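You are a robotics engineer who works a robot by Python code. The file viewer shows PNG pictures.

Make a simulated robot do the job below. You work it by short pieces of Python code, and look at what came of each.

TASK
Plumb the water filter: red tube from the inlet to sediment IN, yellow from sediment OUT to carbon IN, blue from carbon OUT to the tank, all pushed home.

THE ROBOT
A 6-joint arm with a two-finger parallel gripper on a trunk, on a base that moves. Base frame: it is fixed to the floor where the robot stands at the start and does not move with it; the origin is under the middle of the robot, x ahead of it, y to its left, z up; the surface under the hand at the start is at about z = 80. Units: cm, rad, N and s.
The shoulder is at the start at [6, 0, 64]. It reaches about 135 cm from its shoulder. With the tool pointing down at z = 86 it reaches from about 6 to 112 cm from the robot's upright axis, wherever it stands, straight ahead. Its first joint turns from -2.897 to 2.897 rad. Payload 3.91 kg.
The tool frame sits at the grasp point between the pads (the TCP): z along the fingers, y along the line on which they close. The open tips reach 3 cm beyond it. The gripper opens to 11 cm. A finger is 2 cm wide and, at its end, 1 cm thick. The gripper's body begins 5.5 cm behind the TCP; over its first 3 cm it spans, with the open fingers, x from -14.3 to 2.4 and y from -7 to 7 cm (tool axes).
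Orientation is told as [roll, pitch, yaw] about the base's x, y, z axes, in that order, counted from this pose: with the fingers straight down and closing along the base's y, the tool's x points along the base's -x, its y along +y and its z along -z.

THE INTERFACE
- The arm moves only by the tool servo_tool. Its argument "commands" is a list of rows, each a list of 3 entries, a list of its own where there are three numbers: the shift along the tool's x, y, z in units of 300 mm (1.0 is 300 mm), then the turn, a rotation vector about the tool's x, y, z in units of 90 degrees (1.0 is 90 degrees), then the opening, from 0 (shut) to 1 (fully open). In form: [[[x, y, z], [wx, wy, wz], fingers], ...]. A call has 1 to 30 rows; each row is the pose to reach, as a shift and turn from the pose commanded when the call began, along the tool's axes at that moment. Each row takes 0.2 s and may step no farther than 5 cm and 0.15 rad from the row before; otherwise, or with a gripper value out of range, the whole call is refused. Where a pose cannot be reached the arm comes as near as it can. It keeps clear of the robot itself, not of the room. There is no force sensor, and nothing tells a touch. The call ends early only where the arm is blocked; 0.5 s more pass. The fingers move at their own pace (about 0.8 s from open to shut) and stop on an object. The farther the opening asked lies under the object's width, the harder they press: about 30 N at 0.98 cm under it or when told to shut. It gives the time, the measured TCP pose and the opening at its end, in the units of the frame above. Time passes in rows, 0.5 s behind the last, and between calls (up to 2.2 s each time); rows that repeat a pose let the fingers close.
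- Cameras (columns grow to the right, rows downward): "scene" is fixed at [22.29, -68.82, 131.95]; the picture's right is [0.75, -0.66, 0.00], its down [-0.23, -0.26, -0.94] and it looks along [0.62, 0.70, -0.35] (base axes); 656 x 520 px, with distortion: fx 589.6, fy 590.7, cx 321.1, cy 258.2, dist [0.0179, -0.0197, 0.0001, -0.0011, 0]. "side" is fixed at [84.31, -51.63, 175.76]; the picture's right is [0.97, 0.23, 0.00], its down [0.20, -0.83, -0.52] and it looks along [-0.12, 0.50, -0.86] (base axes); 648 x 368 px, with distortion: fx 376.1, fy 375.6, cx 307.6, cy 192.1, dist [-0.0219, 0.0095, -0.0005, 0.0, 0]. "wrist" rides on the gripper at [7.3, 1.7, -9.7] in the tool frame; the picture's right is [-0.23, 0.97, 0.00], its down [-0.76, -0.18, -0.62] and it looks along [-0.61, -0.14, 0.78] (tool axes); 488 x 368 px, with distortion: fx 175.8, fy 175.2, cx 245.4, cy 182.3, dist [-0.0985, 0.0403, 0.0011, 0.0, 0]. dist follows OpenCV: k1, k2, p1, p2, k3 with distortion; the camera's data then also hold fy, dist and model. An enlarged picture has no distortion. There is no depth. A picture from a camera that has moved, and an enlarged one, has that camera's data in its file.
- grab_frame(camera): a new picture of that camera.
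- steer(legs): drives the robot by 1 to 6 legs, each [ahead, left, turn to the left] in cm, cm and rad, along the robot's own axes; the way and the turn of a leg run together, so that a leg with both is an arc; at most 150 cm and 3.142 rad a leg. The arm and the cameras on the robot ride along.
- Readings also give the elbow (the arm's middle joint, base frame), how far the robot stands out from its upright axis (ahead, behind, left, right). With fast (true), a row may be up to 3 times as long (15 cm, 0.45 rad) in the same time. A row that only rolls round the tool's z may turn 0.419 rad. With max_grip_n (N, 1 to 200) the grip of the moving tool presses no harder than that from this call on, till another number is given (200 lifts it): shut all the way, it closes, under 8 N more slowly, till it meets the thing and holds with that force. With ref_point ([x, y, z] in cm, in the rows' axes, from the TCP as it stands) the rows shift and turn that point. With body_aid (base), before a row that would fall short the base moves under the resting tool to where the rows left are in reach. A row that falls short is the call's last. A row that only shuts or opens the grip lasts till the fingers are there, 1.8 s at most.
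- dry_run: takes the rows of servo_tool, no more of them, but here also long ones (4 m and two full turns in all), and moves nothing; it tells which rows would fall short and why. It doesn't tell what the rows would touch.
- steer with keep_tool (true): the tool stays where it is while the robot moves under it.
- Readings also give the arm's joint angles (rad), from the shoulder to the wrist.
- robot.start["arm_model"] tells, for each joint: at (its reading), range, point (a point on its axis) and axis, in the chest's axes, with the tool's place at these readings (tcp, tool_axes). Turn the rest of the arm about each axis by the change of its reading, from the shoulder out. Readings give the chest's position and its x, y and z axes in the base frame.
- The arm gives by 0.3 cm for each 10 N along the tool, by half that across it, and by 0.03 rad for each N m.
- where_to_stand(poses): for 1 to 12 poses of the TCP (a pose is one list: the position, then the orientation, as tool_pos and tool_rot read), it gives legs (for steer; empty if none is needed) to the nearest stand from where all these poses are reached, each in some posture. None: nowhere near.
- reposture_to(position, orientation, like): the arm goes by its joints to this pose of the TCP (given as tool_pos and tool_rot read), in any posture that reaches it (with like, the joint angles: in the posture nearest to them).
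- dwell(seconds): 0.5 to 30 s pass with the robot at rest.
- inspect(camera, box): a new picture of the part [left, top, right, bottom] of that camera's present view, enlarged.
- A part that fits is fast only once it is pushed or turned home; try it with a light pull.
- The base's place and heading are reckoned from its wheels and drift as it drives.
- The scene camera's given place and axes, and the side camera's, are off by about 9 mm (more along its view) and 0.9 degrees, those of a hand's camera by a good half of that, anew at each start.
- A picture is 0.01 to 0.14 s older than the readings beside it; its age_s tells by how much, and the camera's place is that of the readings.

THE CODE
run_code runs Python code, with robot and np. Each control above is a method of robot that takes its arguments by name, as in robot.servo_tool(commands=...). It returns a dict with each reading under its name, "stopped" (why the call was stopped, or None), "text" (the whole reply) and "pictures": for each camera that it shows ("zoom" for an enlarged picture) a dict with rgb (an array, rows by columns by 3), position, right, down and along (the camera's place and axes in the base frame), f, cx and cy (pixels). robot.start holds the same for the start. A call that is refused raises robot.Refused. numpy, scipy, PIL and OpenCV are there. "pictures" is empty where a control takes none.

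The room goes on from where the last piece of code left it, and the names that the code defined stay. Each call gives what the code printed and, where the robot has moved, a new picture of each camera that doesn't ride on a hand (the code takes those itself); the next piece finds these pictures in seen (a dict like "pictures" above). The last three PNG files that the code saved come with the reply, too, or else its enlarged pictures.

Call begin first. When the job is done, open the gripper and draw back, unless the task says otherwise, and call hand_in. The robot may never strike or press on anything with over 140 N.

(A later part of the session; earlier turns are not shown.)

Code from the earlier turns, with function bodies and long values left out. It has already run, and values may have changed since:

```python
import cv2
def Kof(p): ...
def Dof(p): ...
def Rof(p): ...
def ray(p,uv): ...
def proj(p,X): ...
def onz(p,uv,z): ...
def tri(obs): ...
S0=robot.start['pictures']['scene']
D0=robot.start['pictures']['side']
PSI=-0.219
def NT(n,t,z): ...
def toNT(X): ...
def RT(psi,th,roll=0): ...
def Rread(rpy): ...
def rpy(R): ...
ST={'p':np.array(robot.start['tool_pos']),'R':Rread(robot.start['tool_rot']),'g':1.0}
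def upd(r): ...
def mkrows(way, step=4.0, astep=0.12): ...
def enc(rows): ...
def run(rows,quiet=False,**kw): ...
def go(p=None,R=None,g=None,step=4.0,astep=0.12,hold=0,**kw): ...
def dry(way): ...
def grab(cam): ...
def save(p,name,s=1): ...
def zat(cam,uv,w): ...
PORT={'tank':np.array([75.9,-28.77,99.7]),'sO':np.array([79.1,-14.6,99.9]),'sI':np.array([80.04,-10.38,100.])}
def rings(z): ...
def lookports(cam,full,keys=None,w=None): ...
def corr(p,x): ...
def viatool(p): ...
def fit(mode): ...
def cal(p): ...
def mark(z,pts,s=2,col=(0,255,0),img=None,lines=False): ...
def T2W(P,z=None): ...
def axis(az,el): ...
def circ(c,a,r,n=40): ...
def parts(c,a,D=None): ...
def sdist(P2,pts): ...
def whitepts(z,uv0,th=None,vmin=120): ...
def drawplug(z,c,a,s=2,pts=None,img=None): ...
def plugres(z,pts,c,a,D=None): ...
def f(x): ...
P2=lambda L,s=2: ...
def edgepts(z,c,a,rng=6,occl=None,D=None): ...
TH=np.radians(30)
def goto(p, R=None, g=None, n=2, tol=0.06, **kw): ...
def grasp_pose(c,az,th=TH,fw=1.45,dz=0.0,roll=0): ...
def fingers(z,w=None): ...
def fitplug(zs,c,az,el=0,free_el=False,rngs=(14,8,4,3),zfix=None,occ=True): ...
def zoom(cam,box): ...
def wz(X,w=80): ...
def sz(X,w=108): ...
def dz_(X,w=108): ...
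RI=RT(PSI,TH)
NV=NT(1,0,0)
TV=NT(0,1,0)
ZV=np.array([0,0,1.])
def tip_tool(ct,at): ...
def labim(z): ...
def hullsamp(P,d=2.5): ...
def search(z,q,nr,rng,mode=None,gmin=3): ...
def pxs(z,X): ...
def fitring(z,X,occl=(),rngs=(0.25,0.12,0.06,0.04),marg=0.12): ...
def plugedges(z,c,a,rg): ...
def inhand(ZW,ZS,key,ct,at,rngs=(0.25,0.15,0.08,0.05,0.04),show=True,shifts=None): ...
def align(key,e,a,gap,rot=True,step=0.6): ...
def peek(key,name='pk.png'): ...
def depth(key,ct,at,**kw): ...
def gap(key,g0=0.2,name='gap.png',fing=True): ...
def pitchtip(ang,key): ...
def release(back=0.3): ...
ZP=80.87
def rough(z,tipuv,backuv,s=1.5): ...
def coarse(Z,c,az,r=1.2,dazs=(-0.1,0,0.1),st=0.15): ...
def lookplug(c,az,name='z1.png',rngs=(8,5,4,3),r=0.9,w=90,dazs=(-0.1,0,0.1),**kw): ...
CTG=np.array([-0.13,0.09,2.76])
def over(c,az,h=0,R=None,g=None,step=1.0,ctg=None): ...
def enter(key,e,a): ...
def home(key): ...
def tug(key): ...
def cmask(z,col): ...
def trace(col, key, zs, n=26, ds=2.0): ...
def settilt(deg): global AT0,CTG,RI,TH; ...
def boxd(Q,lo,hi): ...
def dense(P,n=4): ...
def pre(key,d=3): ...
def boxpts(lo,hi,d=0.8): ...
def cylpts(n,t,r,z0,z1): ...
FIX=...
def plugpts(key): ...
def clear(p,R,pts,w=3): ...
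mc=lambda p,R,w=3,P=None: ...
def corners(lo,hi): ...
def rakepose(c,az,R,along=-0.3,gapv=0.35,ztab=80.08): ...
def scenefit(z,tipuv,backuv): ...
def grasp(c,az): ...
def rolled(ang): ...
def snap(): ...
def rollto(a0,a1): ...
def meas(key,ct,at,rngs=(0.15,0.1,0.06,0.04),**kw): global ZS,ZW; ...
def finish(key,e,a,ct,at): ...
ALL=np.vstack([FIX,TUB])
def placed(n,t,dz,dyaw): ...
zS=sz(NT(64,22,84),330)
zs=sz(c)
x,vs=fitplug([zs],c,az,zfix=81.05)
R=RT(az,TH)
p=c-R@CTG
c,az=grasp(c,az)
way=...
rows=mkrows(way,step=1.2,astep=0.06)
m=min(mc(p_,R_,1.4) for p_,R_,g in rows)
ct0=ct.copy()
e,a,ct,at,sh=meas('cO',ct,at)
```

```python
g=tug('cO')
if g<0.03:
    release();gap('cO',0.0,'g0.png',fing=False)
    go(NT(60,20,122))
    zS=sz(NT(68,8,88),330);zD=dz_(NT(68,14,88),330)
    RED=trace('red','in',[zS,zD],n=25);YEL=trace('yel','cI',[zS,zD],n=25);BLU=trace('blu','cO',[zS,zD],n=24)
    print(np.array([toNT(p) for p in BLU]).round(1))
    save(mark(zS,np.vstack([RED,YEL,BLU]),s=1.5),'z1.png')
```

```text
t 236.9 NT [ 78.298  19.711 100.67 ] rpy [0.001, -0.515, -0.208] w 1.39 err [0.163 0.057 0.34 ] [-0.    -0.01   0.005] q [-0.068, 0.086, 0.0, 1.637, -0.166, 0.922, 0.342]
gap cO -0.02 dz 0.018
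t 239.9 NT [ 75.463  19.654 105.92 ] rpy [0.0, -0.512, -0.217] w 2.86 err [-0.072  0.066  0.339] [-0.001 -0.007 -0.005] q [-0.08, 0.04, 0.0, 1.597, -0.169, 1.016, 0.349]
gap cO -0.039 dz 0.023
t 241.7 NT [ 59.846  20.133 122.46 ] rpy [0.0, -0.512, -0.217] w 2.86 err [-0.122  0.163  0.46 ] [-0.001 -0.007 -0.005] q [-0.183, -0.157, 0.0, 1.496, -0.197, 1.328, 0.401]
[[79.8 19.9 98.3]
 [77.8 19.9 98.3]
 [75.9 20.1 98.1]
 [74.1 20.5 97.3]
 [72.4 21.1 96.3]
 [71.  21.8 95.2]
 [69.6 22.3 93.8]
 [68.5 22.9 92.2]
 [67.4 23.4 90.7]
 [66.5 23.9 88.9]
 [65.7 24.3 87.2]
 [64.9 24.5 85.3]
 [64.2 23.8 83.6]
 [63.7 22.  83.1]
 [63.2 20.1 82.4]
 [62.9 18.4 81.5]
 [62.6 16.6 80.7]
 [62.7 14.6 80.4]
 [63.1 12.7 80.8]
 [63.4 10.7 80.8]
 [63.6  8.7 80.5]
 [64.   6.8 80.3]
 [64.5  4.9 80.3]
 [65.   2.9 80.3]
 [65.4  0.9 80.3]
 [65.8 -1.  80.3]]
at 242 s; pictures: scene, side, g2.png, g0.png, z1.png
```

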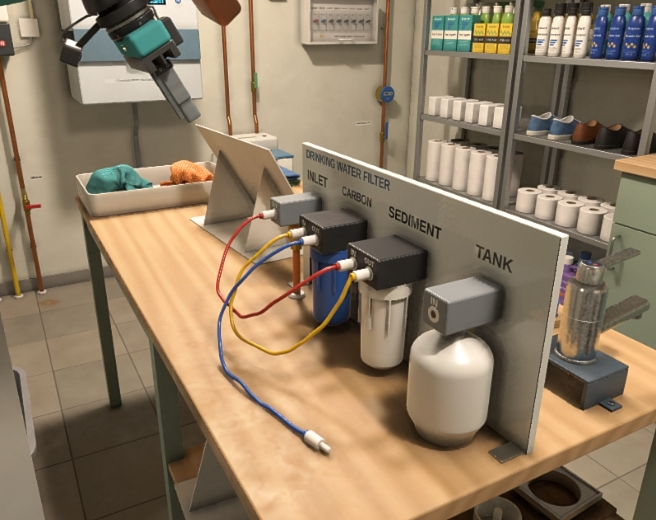

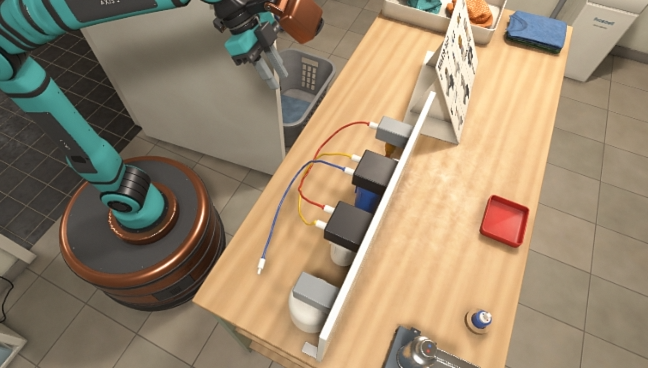

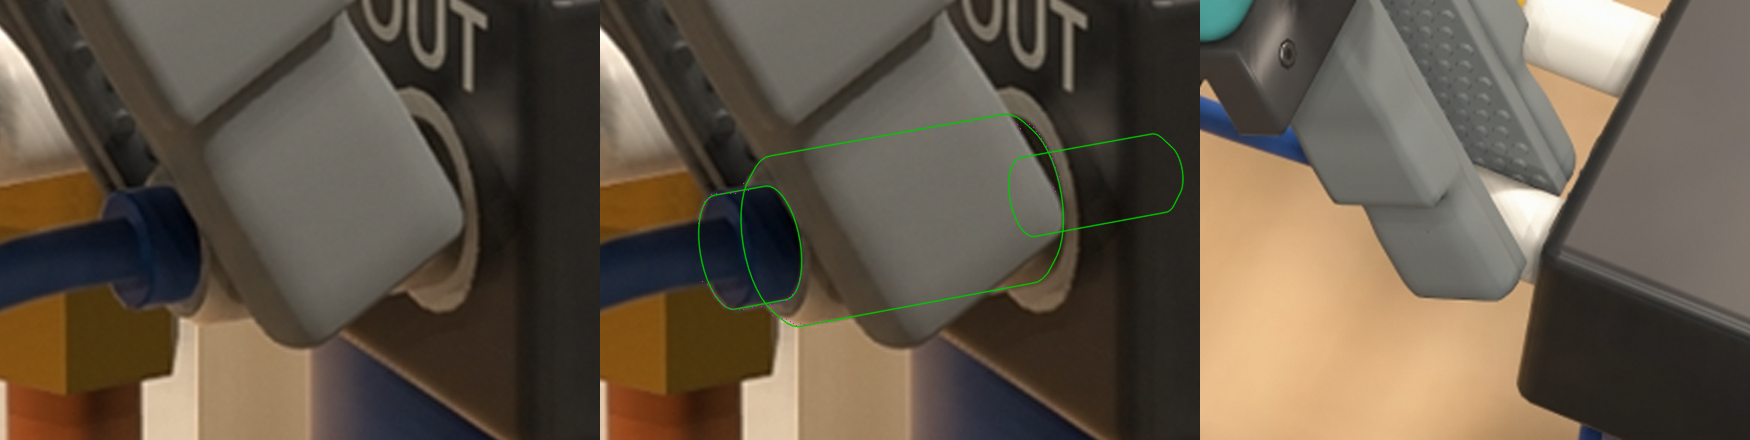

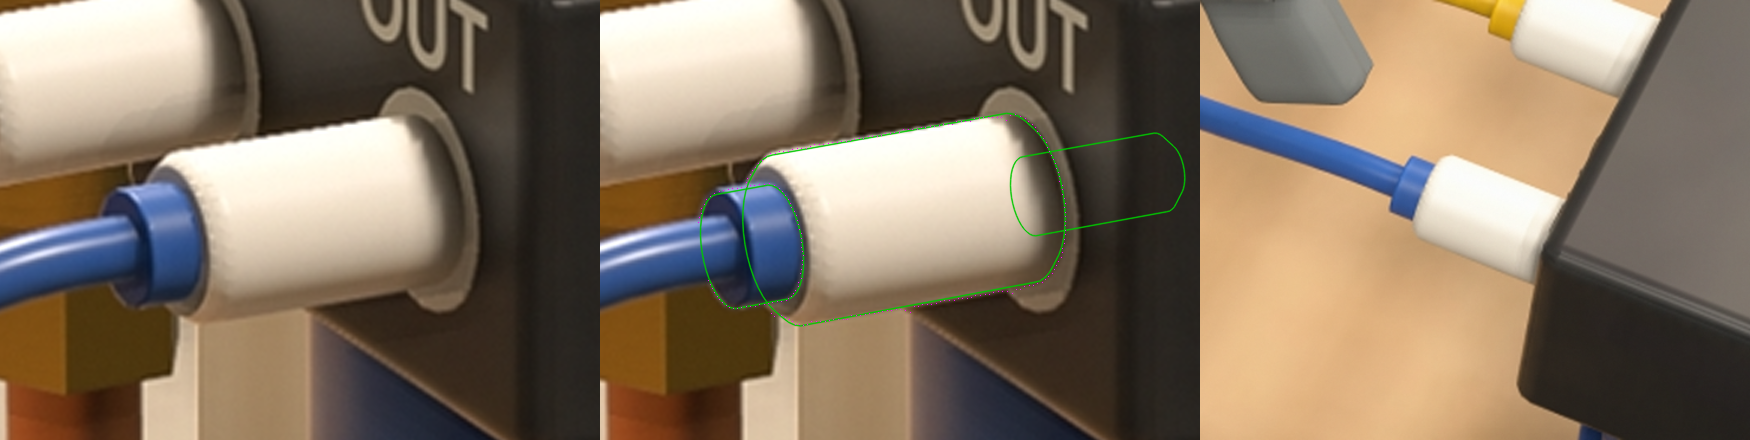

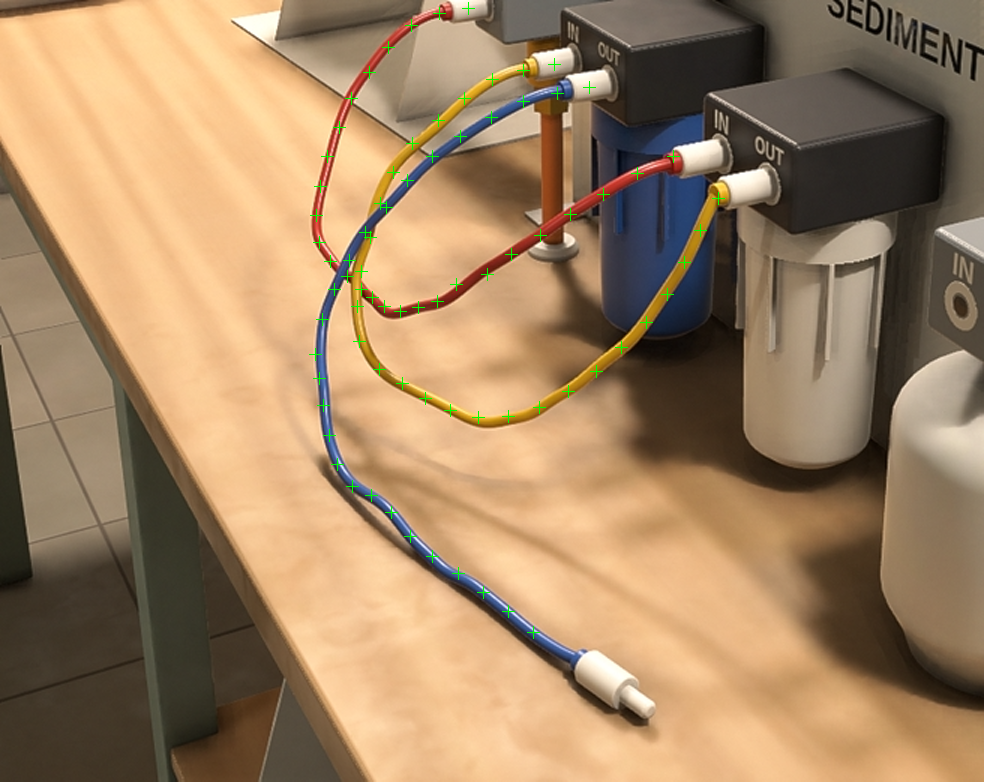

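```python
TUB=np.vstack([dense(RED),dense(YEL),dense(BLU[:14])]+[plugpts(k) for k in('in','sI','cI','sO','cO')]);ALL=np.vstack([FIX,TUB]);AL=ALL
c,az=scenefit(zS,(648,709),(578,660))
R=RT(az,TH);p=c-R@CTG
print([mc(p+ZV*h,R) for h in (0,2,4,8,12)],clear(p,R,ALL))
way=[(NT(60,-4,112),R,0.26),(p+NT(-2,-1,10),R,0.26)]
rows=mkrows(way,step=2.5,astep=0.1);m=min(mc(p_,R_) for p_,R_,g in rows);print(m)
if m>2 and mc(p,R)>1.5:
    run(rows);goto(p+ZV*3.5,R,step=1.5,n=1);c,az=lookplug(c,az)
```

```text
[67.23  -6.218 80.88 ] -1.3259370121211778
[3.9, 3.9, 4.3, 5.0, 5.9] {'fing': 9.2, 'body': 3.9, 'cam': 3.9, 'brown': 7.1, 'wrist': 6.3, 'j6': 4.5}
7.5
t 246.6 NT [64.648 -5.681 93.54 ] rpy [0.002, -0.519, -1.545] w 2.86 err [-0.105  0.114  0.312] [ 0.005 -0.002  0.001] q [0.169, -0.038, 0.0, 1.909, -0.548, 1.21, 1.559]
at [66.794 -4.783 86.89 ] miss [ 0.019 -0.014  0.162] [-0.004  0.005 -0.001] w 2.86 t 248.1
plug [67.193 -6.182 80.998] az -1.3322875576360833 in tool [1.706 0.079 5.823]
at 248 s; pictures: scene, side, z1.png
```

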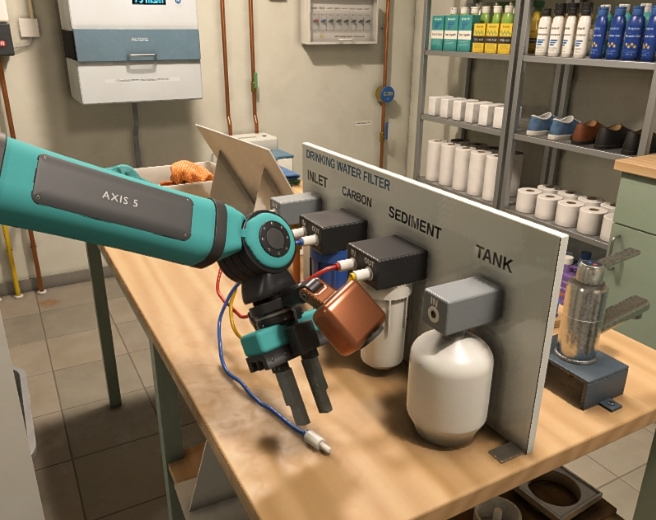

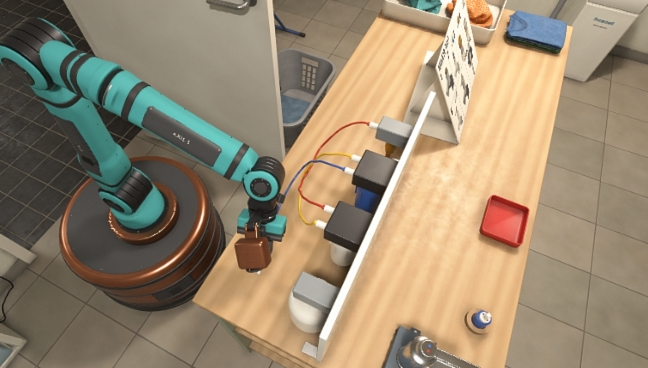

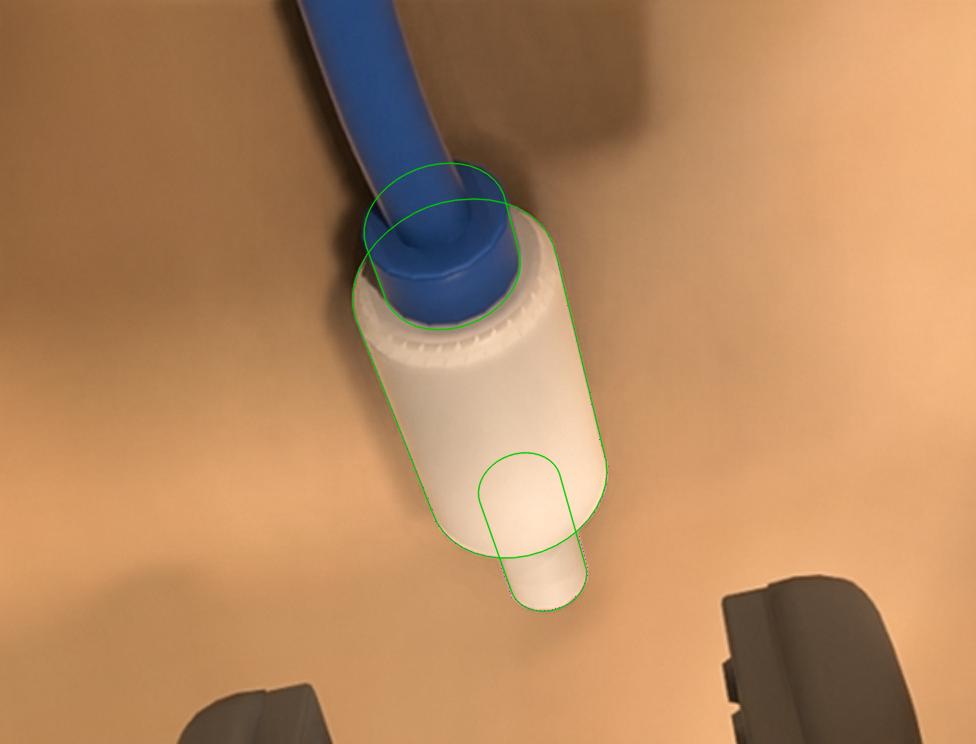

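```python
c,az=grasp(c,az)
way=[(ST['cp']+NT(-0.3,0,3),ST['cR'],0),(NT(66,-7,94),RT(PSI-0.9,TH),0),(NT(68.5,-11,100.5),RT(PSI-0.15,TH),0)]
rows=mkrows(way,step=1.3,astep=0.06);m=min(mc(p_,R_,1.4) for p_,R_,g in rows);print(m);assert m>1.5
run(rows)
goto(pre('tank'),RI,step=1.0,astep=0.06,n=1)
e,a,ct,at,sh=meas('tank',np.array([-0.2,0.085,2.85]),np.array([-0.872,0,0.489]))
```

```text
t 249.2 NT [66.649 -4.682 84.73 ] rpy [0.005, -0.528, -1.554] w 2.86 err [-0.174  0.164  0.357] [-0.003 -0.001 -0.   ] q [0.152, 0.044, 0.0, 1.99, -0.593, 1.086, 1.681]
t 250.0 NT [66.894 -4.587 83.71 ] rpy [0.004, -0.528, -1.554] w 2.86 err [0.001 0.272 0.421] [-0.008 -0.004 -0.001] q [0.152, 0.052, 0.0, 2.0, -0.599, 1.07, 1.693]
plug [67.131 -5.588 81.418] az -1.423305296046291 in tool [ 0.266 -0.013  2.499]
Traceback (most recent call last):
  File "code62", line 2, in <module>
    c,az=grasp(c,az)
         ~~~~~^^^^^^
  File "code48", line 5, in grasp
    assert np.linalg.norm(c2-c)<0.35 and abs(az2-az)<0.05
           ^^^^^^^^^^^^^^^^^^^^^^^^^^^^^^^^^^^^^^^^^^^^^^
AssertionError
at 250 s; pictures: scene, side, gr.png
```

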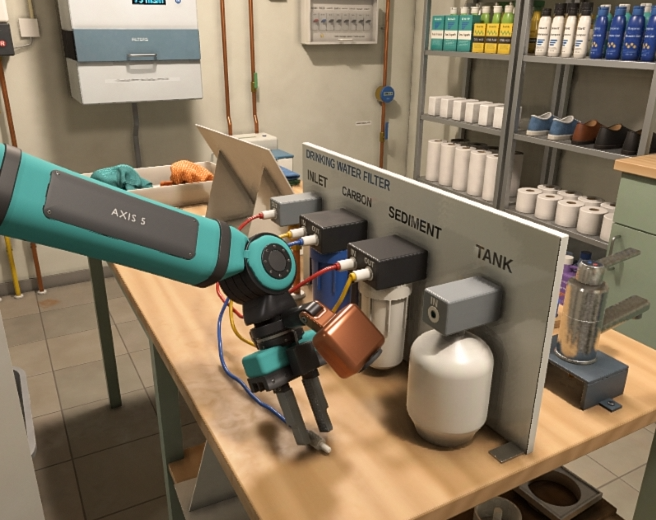

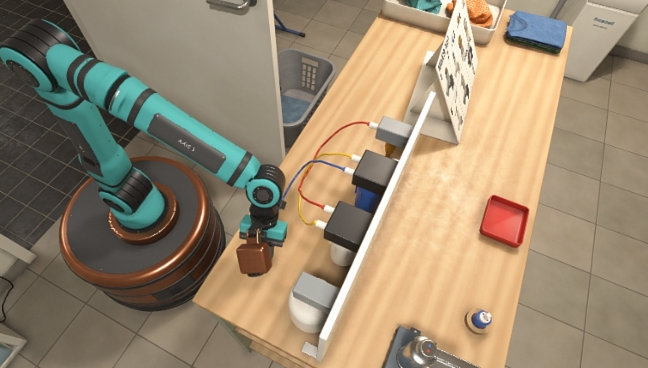

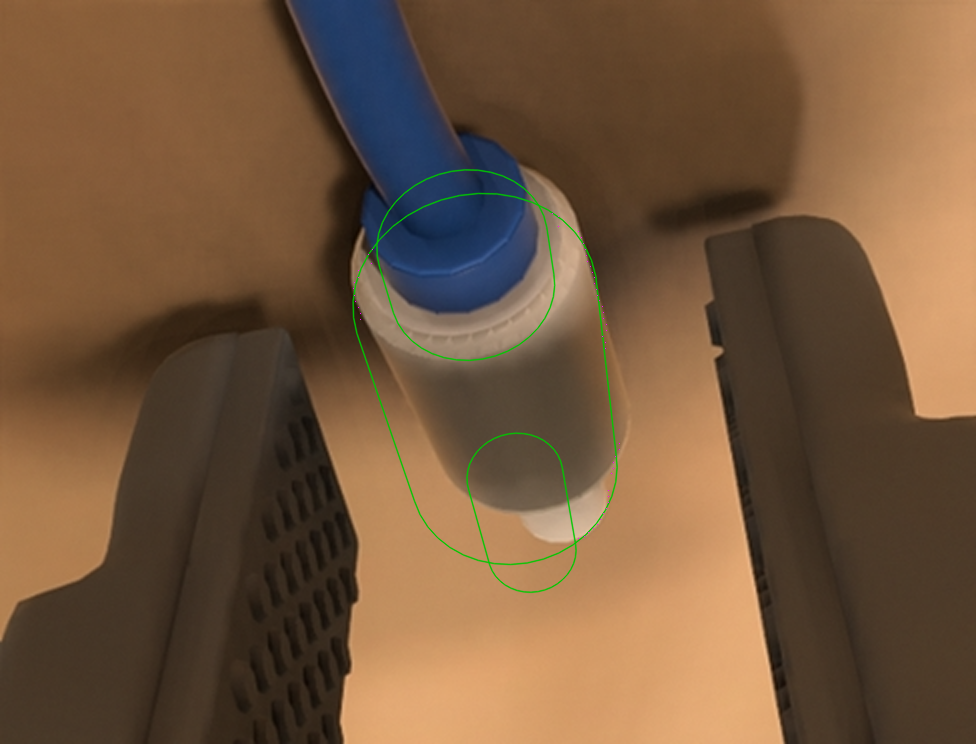

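```python
c2,az2=lookplug(NT(67.2,-6.15,ZP),PSI-1.33,r=0.45,dazs=(0,))
```

```text
plug [67.252 -5.984 80.816] az -1.3280579584845256 in tool [0.213 0.008 3.226]
at 250 s; pictures: z1.png
```

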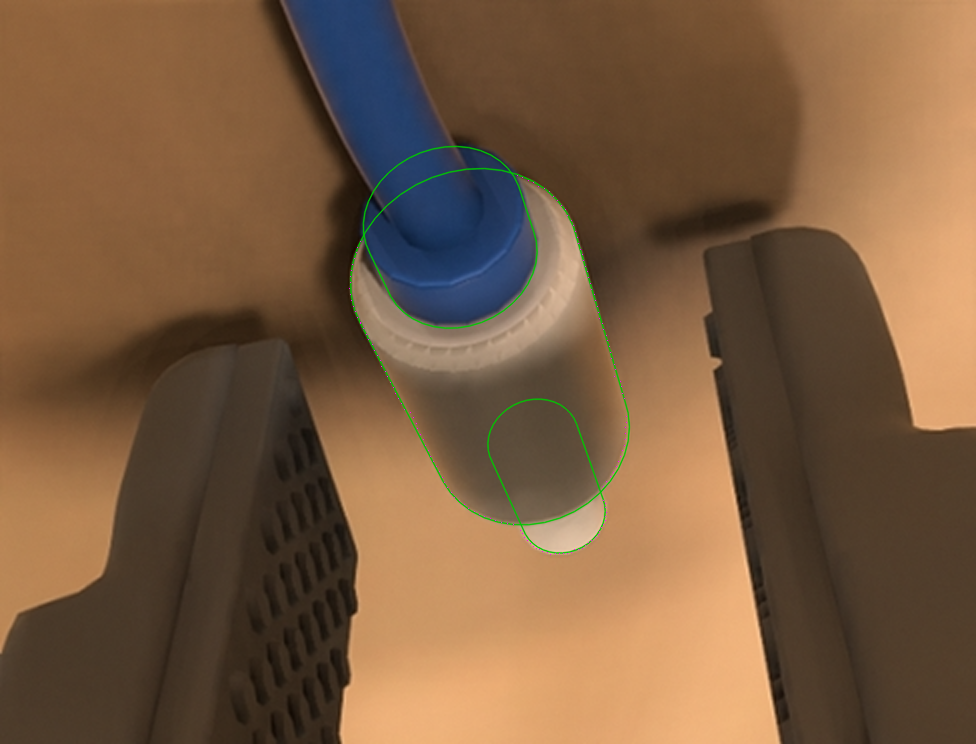

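```python
over(c2,az2,0);go(g=0.0,hold=3);assert 1.25<ST['r']['width']<1.55
way=[(ST['cp']+NT(-0.3,0,3),ST['cR'],0),(NT(66,-7,94),RT(PSI-0.9,TH),0),(NT(68.5,-11,100.5),RT(PSI-0.15,TH),0)]
rows=mkrows(way,step=1.3,astep=0.06);m=min(mc(p_,R_,1.4) for p_,R_,g in rows);print(m);assert m>1.5
run(rows)
goto(pre('tank'),RI,step=1.0,astep=0.06,n=1)
e,a,ct,at,sh=meas('tank',np.array([-0.2,0.085,2.85]),np.array([-0.872,0,0.489]))
```

```text
t 250.8 NT [66.661 -4.782 83.16 ] rpy [-0.005, -0.521, -1.542] w 2.86 err [-0.189  0.06   0.417] [-0.005 -0.     0.002] q [0.154, 0.054, 0.0, 2.007, -0.595, 1.061, 1.682]
t 252.0 NT [66.664 -4.75  83.13 ] rpy [0.002, -0.513, -1.546] w 1.37 err [-0.179  0.09   0.387] [ 0.003 -0.006  0.001] q [0.155, 0.054, 0.0, 2.009, -0.588, 1.056, 1.681]
3.8
t 257.4 NT [ 68.434 -10.862 100.96 ] rpy [-0.002, -0.528, -0.364] w 1.37 err [-0.034  0.149  0.46 ] [-0.003 -0.003  0.004] q [0.422, -0.105, 0.0, 1.843, 0.035, 0.873, -0.07]
at [ 73.668 -11.592 100.52 ] miss [-0.017 -0.039  0.015] [ 0.007  0.    -0.006] w 1.37 t 259.8
shifts [array([0.098, 0.052, 0.242]), array([-0.002,  0.005,  0.006])] 
tip-port [-3.033 -0.153 -0.123] az -0.021 el 0.015 ct [-0.245  0.08   2.78 ] at [-0.874 -0.015  0.485]
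at 260 s; pictures: scene, side, fit.png
```

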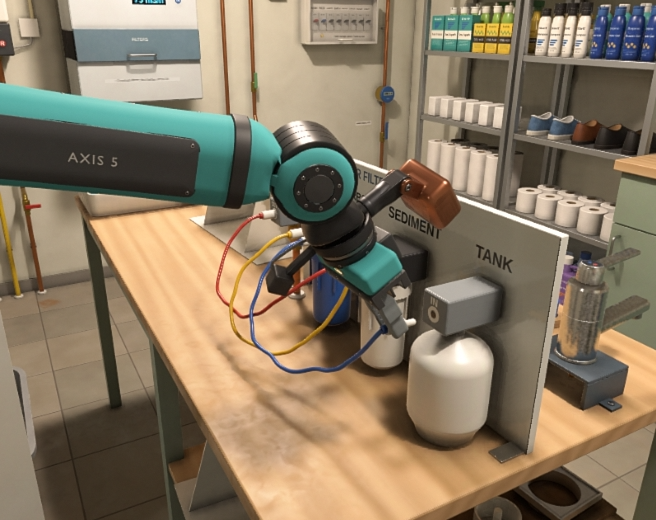

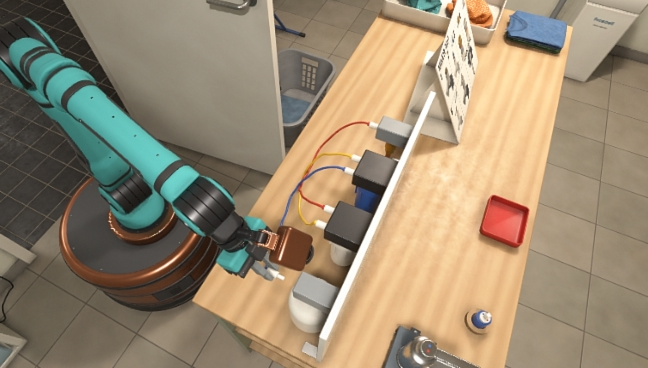

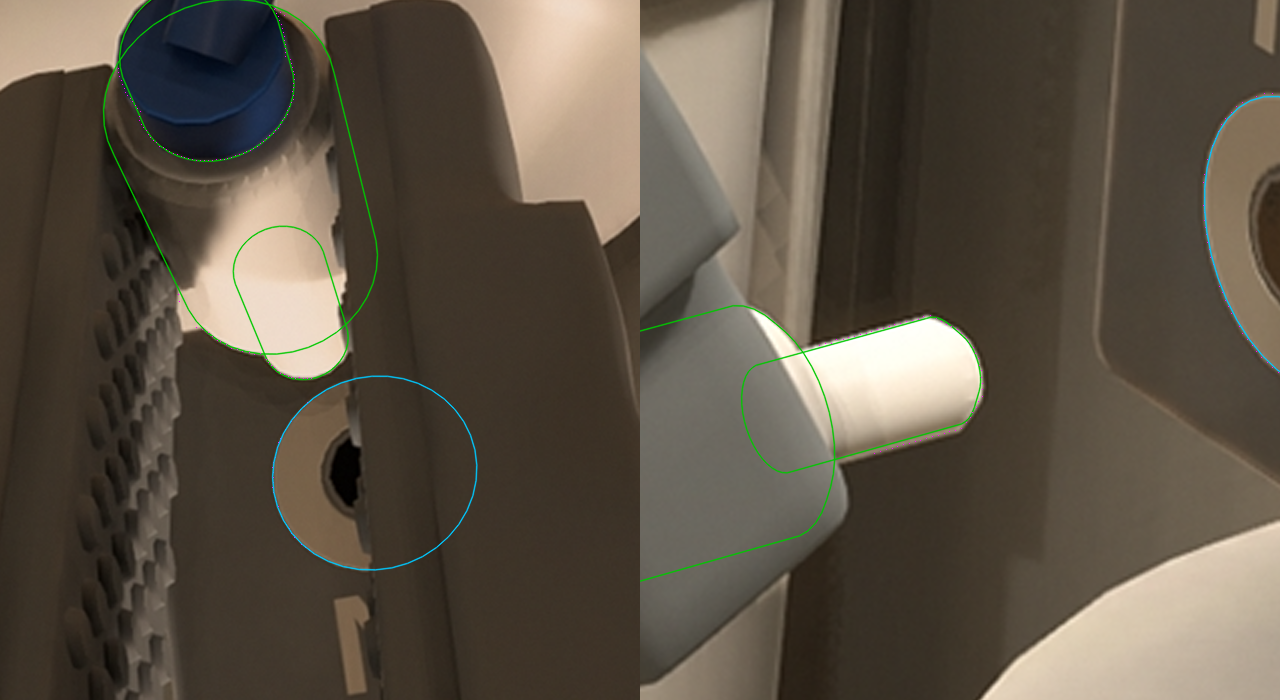

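```python
ct0=ct.copy()
a_=a+0.007*TV;a_/=np.linalg.norm(a_)
align('tank',e,a_,0.7);e,a,ct,at,sh=meas('tank',ct,at)
```

```text
t 261.0 NT [ 75.977 -11.611 100.6  ] rpy [0.004, -0.505, -0.209] w 1.37 err [-0.144  0.018  0.367] [ 0.001 -0.001  0.002] q [0.431, 0.03, 0.0, 1.702, 0.14, 0.918, -0.279]
shifts [array([ 0.09 , -0.064,  0.206]), array([-0.003,  0.007,  0.007])] 
tip-port [-0.795  0.032 -0.055] az 0.001 el -0.001 ct [-0.222  0.088  2.74 ] at [-0.875 -0.011  0.485]
at 261 s; pictures: scene, side, fit.png
```

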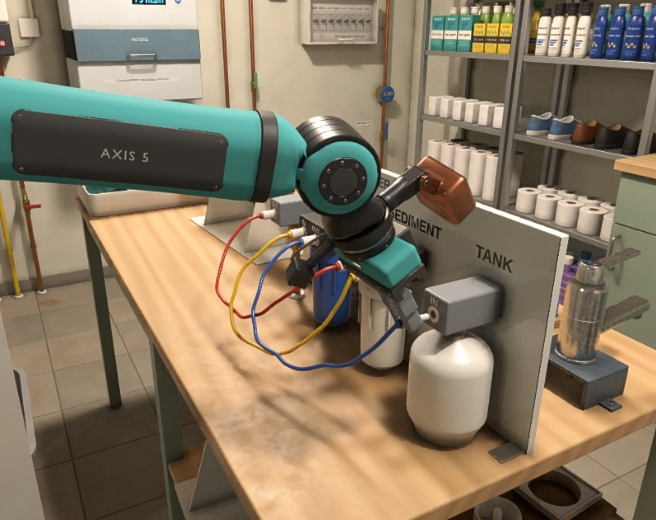

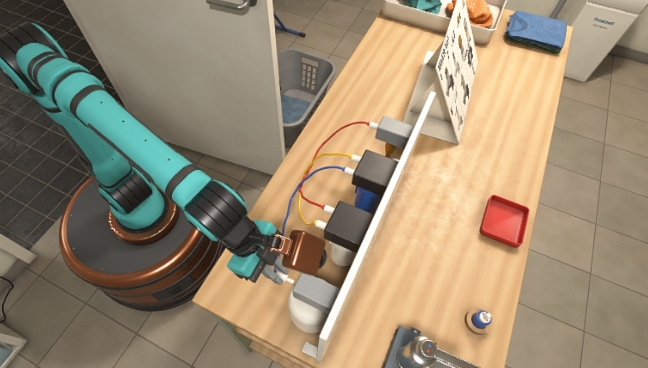

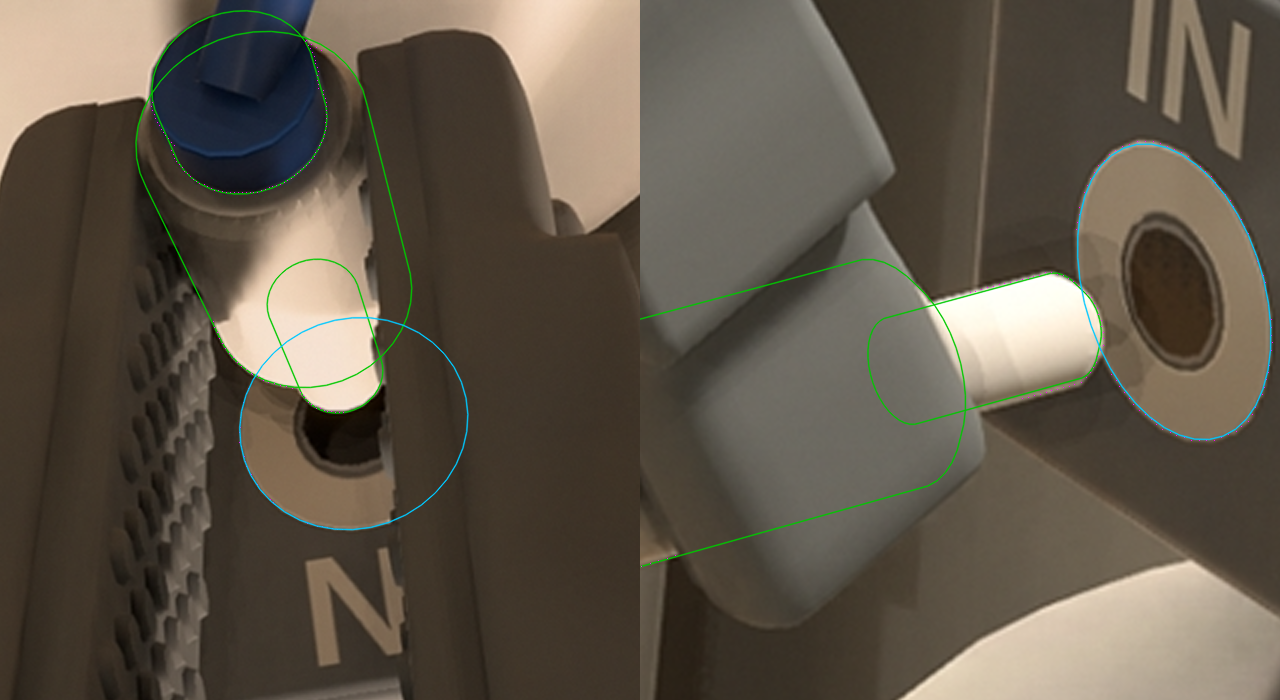

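```python
finish('tank',e,a,ct,at)
```

```text
t 261.6 NT [ 76.315 -11.608 100.73 ] rpy [0.004, -0.505, -0.209] w 1.37 err [-0.144  0.054  0.442] [ 0.001 -0.001  0.002] q [0.431, 0.037, 0.0, 1.695, 0.14, 0.92, -0.279]
shifts [array([ 0.125, -0.011,  0.259]), array([-0.005,  0.01 ,  0.008])] 
tip-port [-0.476 -0.016  0.019] az 0.001 el 0.001 ct [-0.233  0.088  2.753] at [-0.875 -0.011  0.483]
t 263.0 NT [ 77.164 -11.511 100.79 ] rpy [0.004, -0.5, -0.21] w 1.37 err [-0.347  0.182  0.521] [0.002 0.004 0.001] q [0.428, 0.054, 0.0, 1.676, 0.134, 0.923, -0.272]
gap tank 1.073 dz 0.056
t 265.6 NT [ 78.303 -11.472 100.75 ] rpy [0.002, -0.499, -0.21] w 1.37 err [-0.667  0.292  0.493] [0.003 0.017 0.   ] q [0.422, 0.073, 0.0, 1.653, 0.131, 0.929, -0.269]
gap tank -0.041 dz 0.052
t 266.4 NT [ 78.367 -11.53  100.6  ] rpy [0.002, -0.491, -0.21] w 1.39 err [-0.861  0.277  0.343] [0.005 0.025 0.   ] q [0.422, 0.079, 0.0, 1.646, 0.127, 0.937, -0.264]
gap tank -0.044 dz 0.057
at 266 s; pictures: scene, side, fit.png, g0.png, g1.png
```

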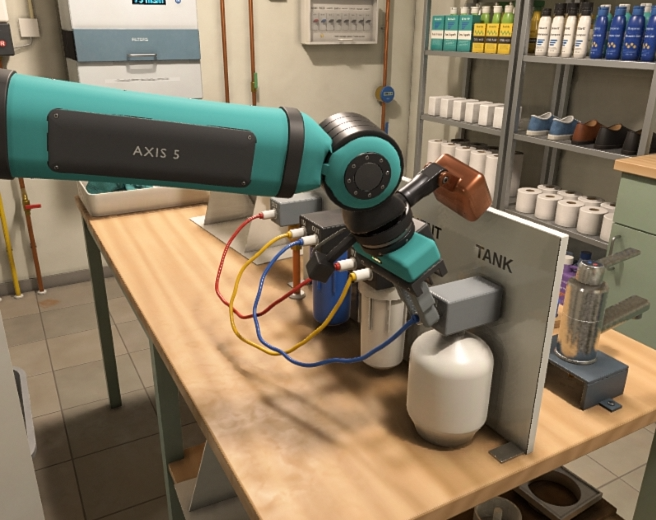

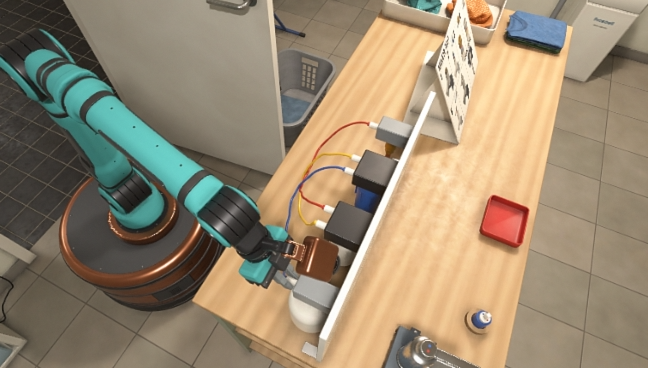

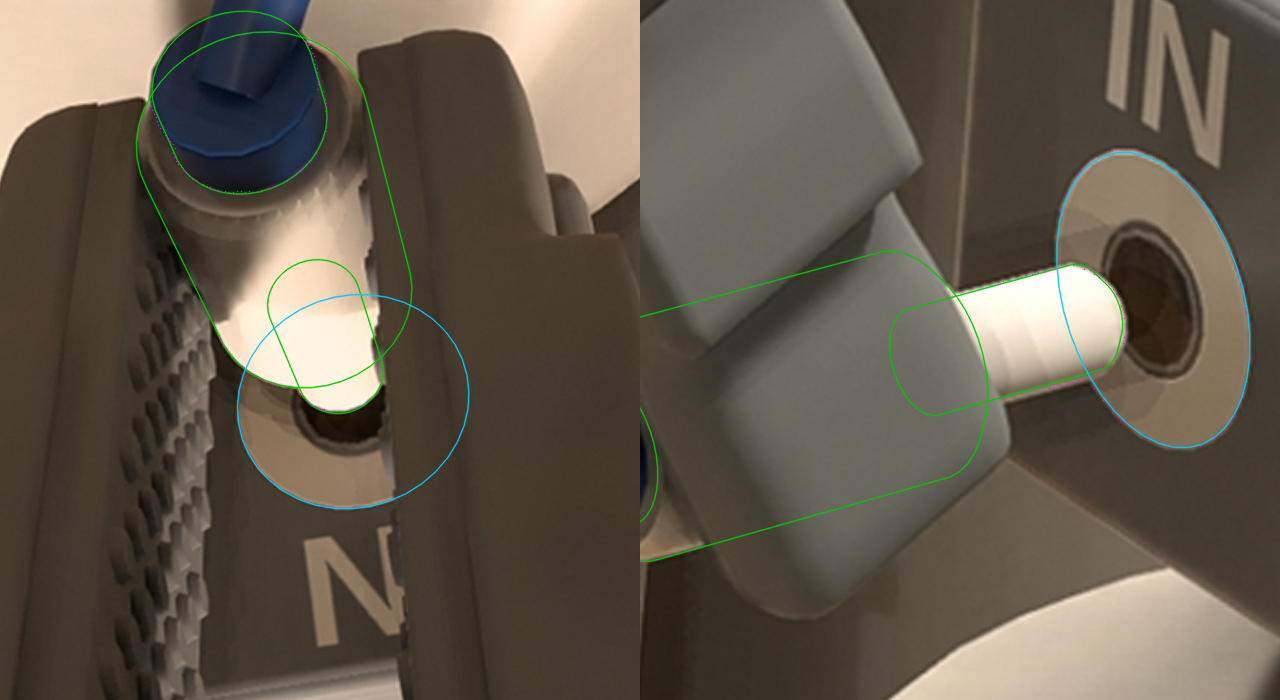

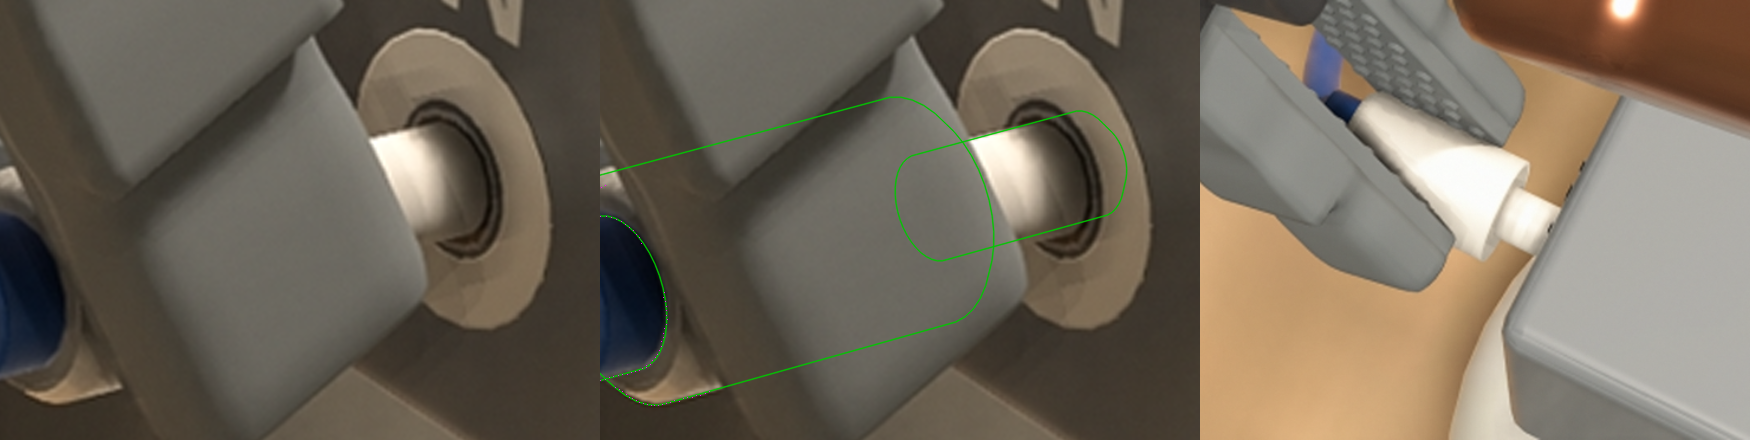

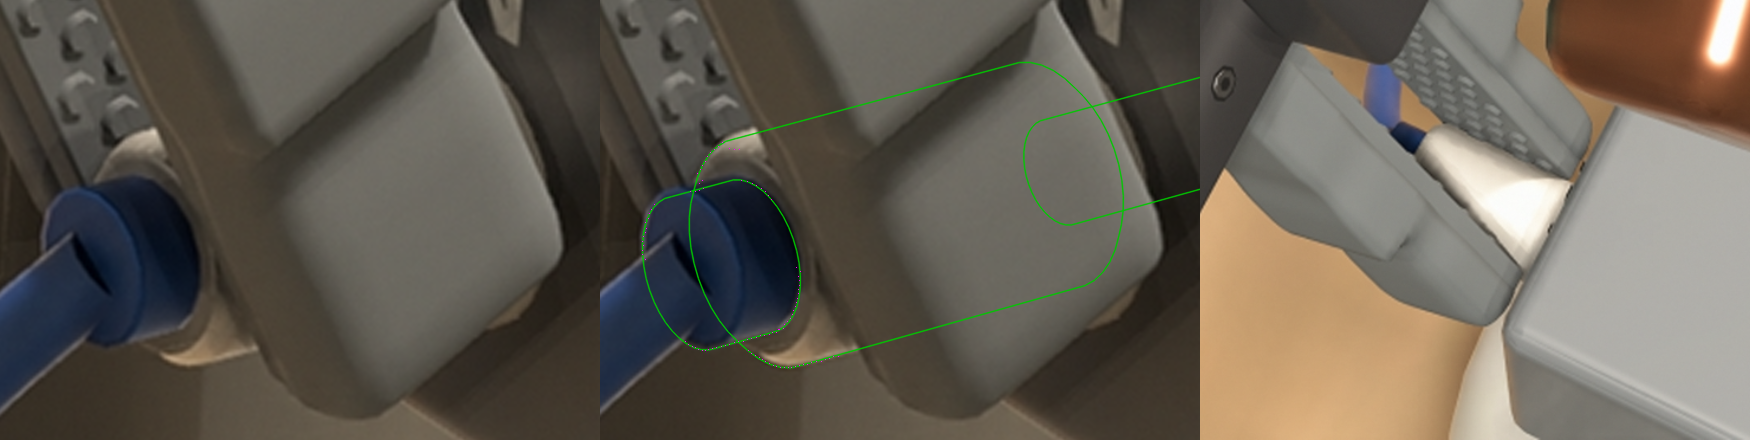

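```python
g=tug('tank')
if g<0.03:
    release()
    go(NT(62,-8,118),step=2.5)
    go(np.array([50,-16,124.]),RT(0,0),1.0)
    upd(robot.dwell(seconds=5))
    for k in ('in','sI','sO','cI','cO','tank'): gap(k,0.0,'gx.png',fing=False)
    save(sz(NT(74,8,93),290),'z1.png',2)
    ims=[cv2.resize(dz_(PORT[k]-NV*1,54)['rgb'],(540,310)) for k in ('in','cI','cO','sI','sO','tank')]
    save(np.vstack([np.hstack(ims[:3]),np.hstack(ims[3:])]),'z2.png')
    s_=grab('scene')['rgb'];d_=grab('side')['rgb']
    df=lambda a,b:np.clip(np.abs(cv2.GaussianBlur(a,(0,0),1).astype(int)-cv2.GaussianBlur(b,(0,0),1))*3,0,255).astype(np.uint8)
    save(np.hstack([df(s_,S0['rgb']),np.vstack([df(d_,D0['rgb']),np.zeros((152,648,3),np.uint8)])]),'z3.png')
```

```text
t 267.9 NT [ 78.359 -11.542 100.83 ] rpy [0.005, -0.517, -0.215] w 1.37 err [0.178 0.033 0.57 ] [-0.001 -0.013 -0.003] q [0.426, 0.065, 0.0, 1.665, 0.14, 0.908, -0.272]
gap tank -0.042 dz 0.001
t 271.0 NT [ 75.44  -11.546 105.85 ] rpy [0.003, -0.505, -0.212] w 2.85 err [-0.125  0.138  0.337] [ 0.    -0.001 -0.001] q [0.435, 0.021, 0.0, 1.616, 0.131, 1.012, -0.267]
t 273.1 NT [ 61.823  -7.764 118.52 ] rpy [0.002, -0.507, -0.21] w 2.85 err [-0.121  0.269  0.52 ] [-0.001 -0.002  0.   ] q [0.419, -0.187, 0.0, 1.595, 0.11, 1.237, -0.218]
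t 275.2 NT [ 52.05   -4.725 124.19 ] rpy [0.004, -0.005, -0.004] w 11.0 err [-0.22  0.08  0.19] [ 0.004 -0.005 -0.004] q [0.351, -0.148, 0.0, 1.398, 0.005, 1.887, -0.347]
gap in -0.063 dz -0.005
gap sI -0.045 dz 0.006
gap sO -0.055 dz -0.007
gap cI -0.047 dz -0.003
gap cO -0.035 dz 0.018
gap tank -0.053 dz 0.01
at 280 s; pictures: scene, side, z1.png, z2.png, z3.png
```

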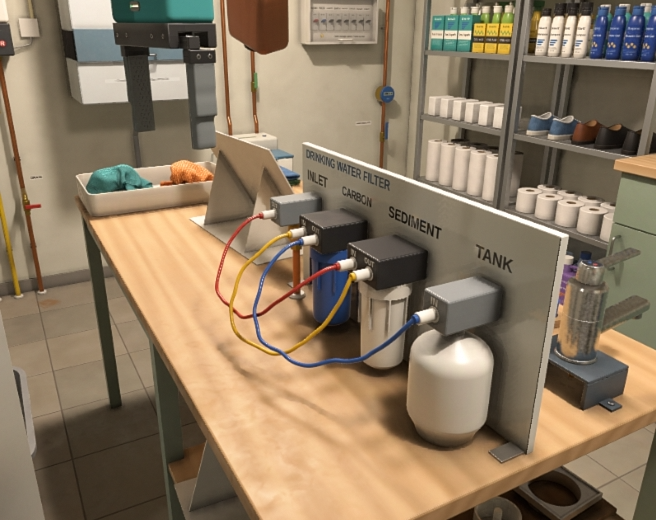

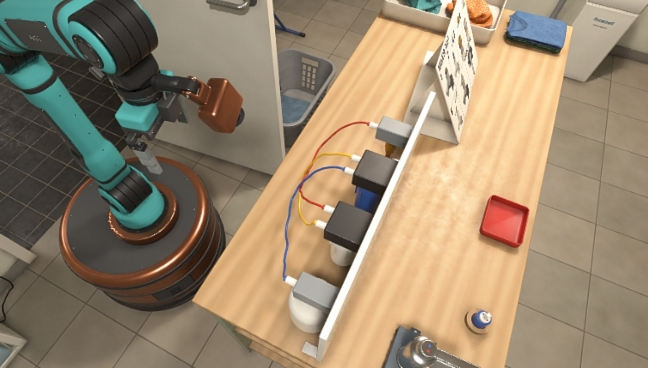

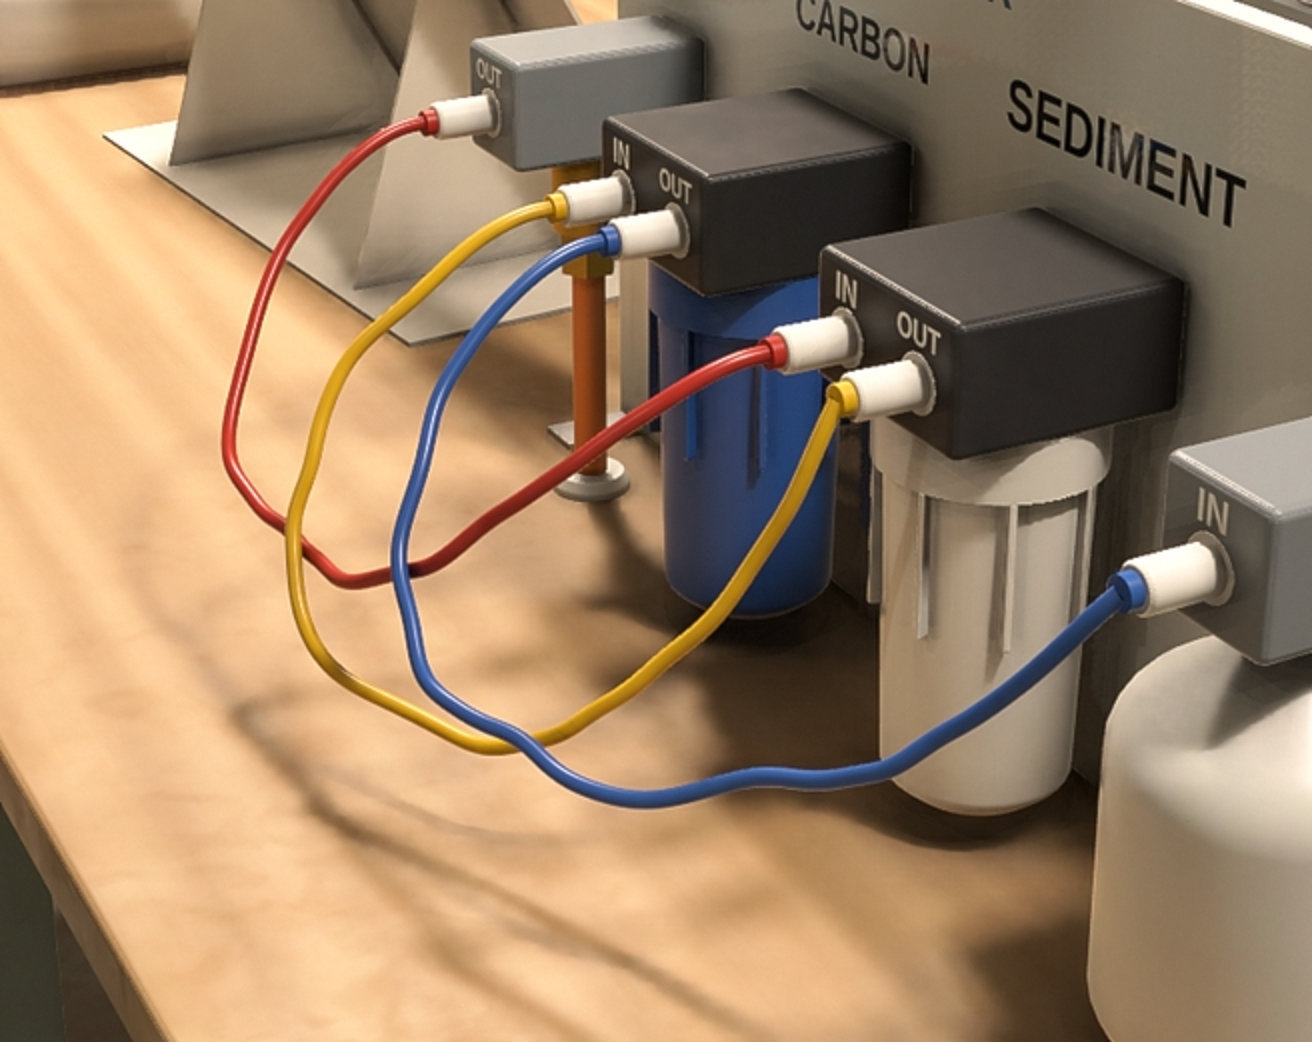

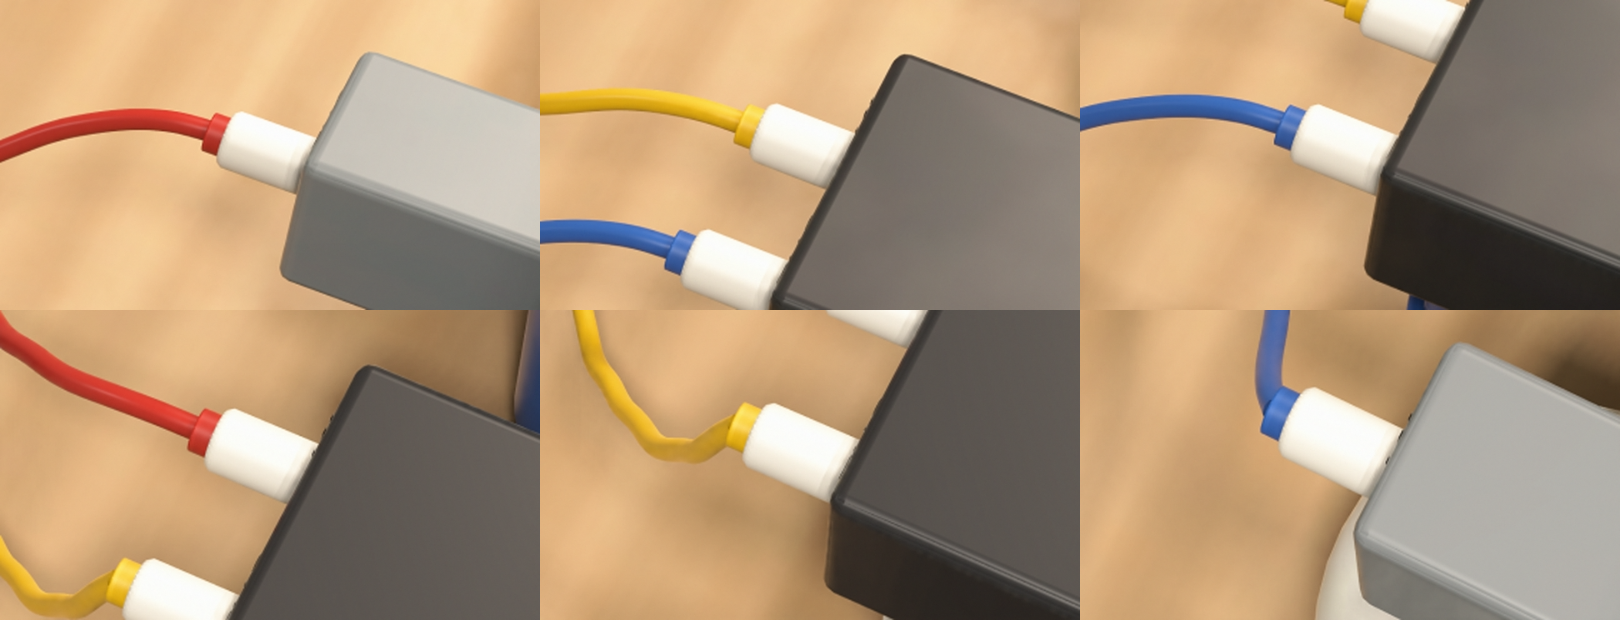

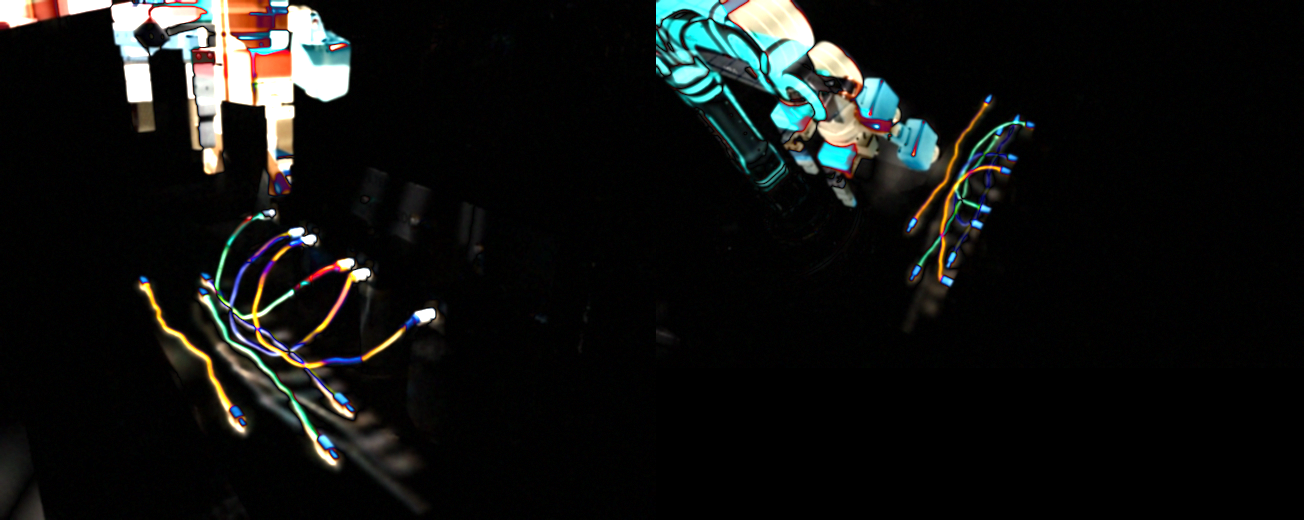

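Request:
hand_in()

```text
Handed in.
```

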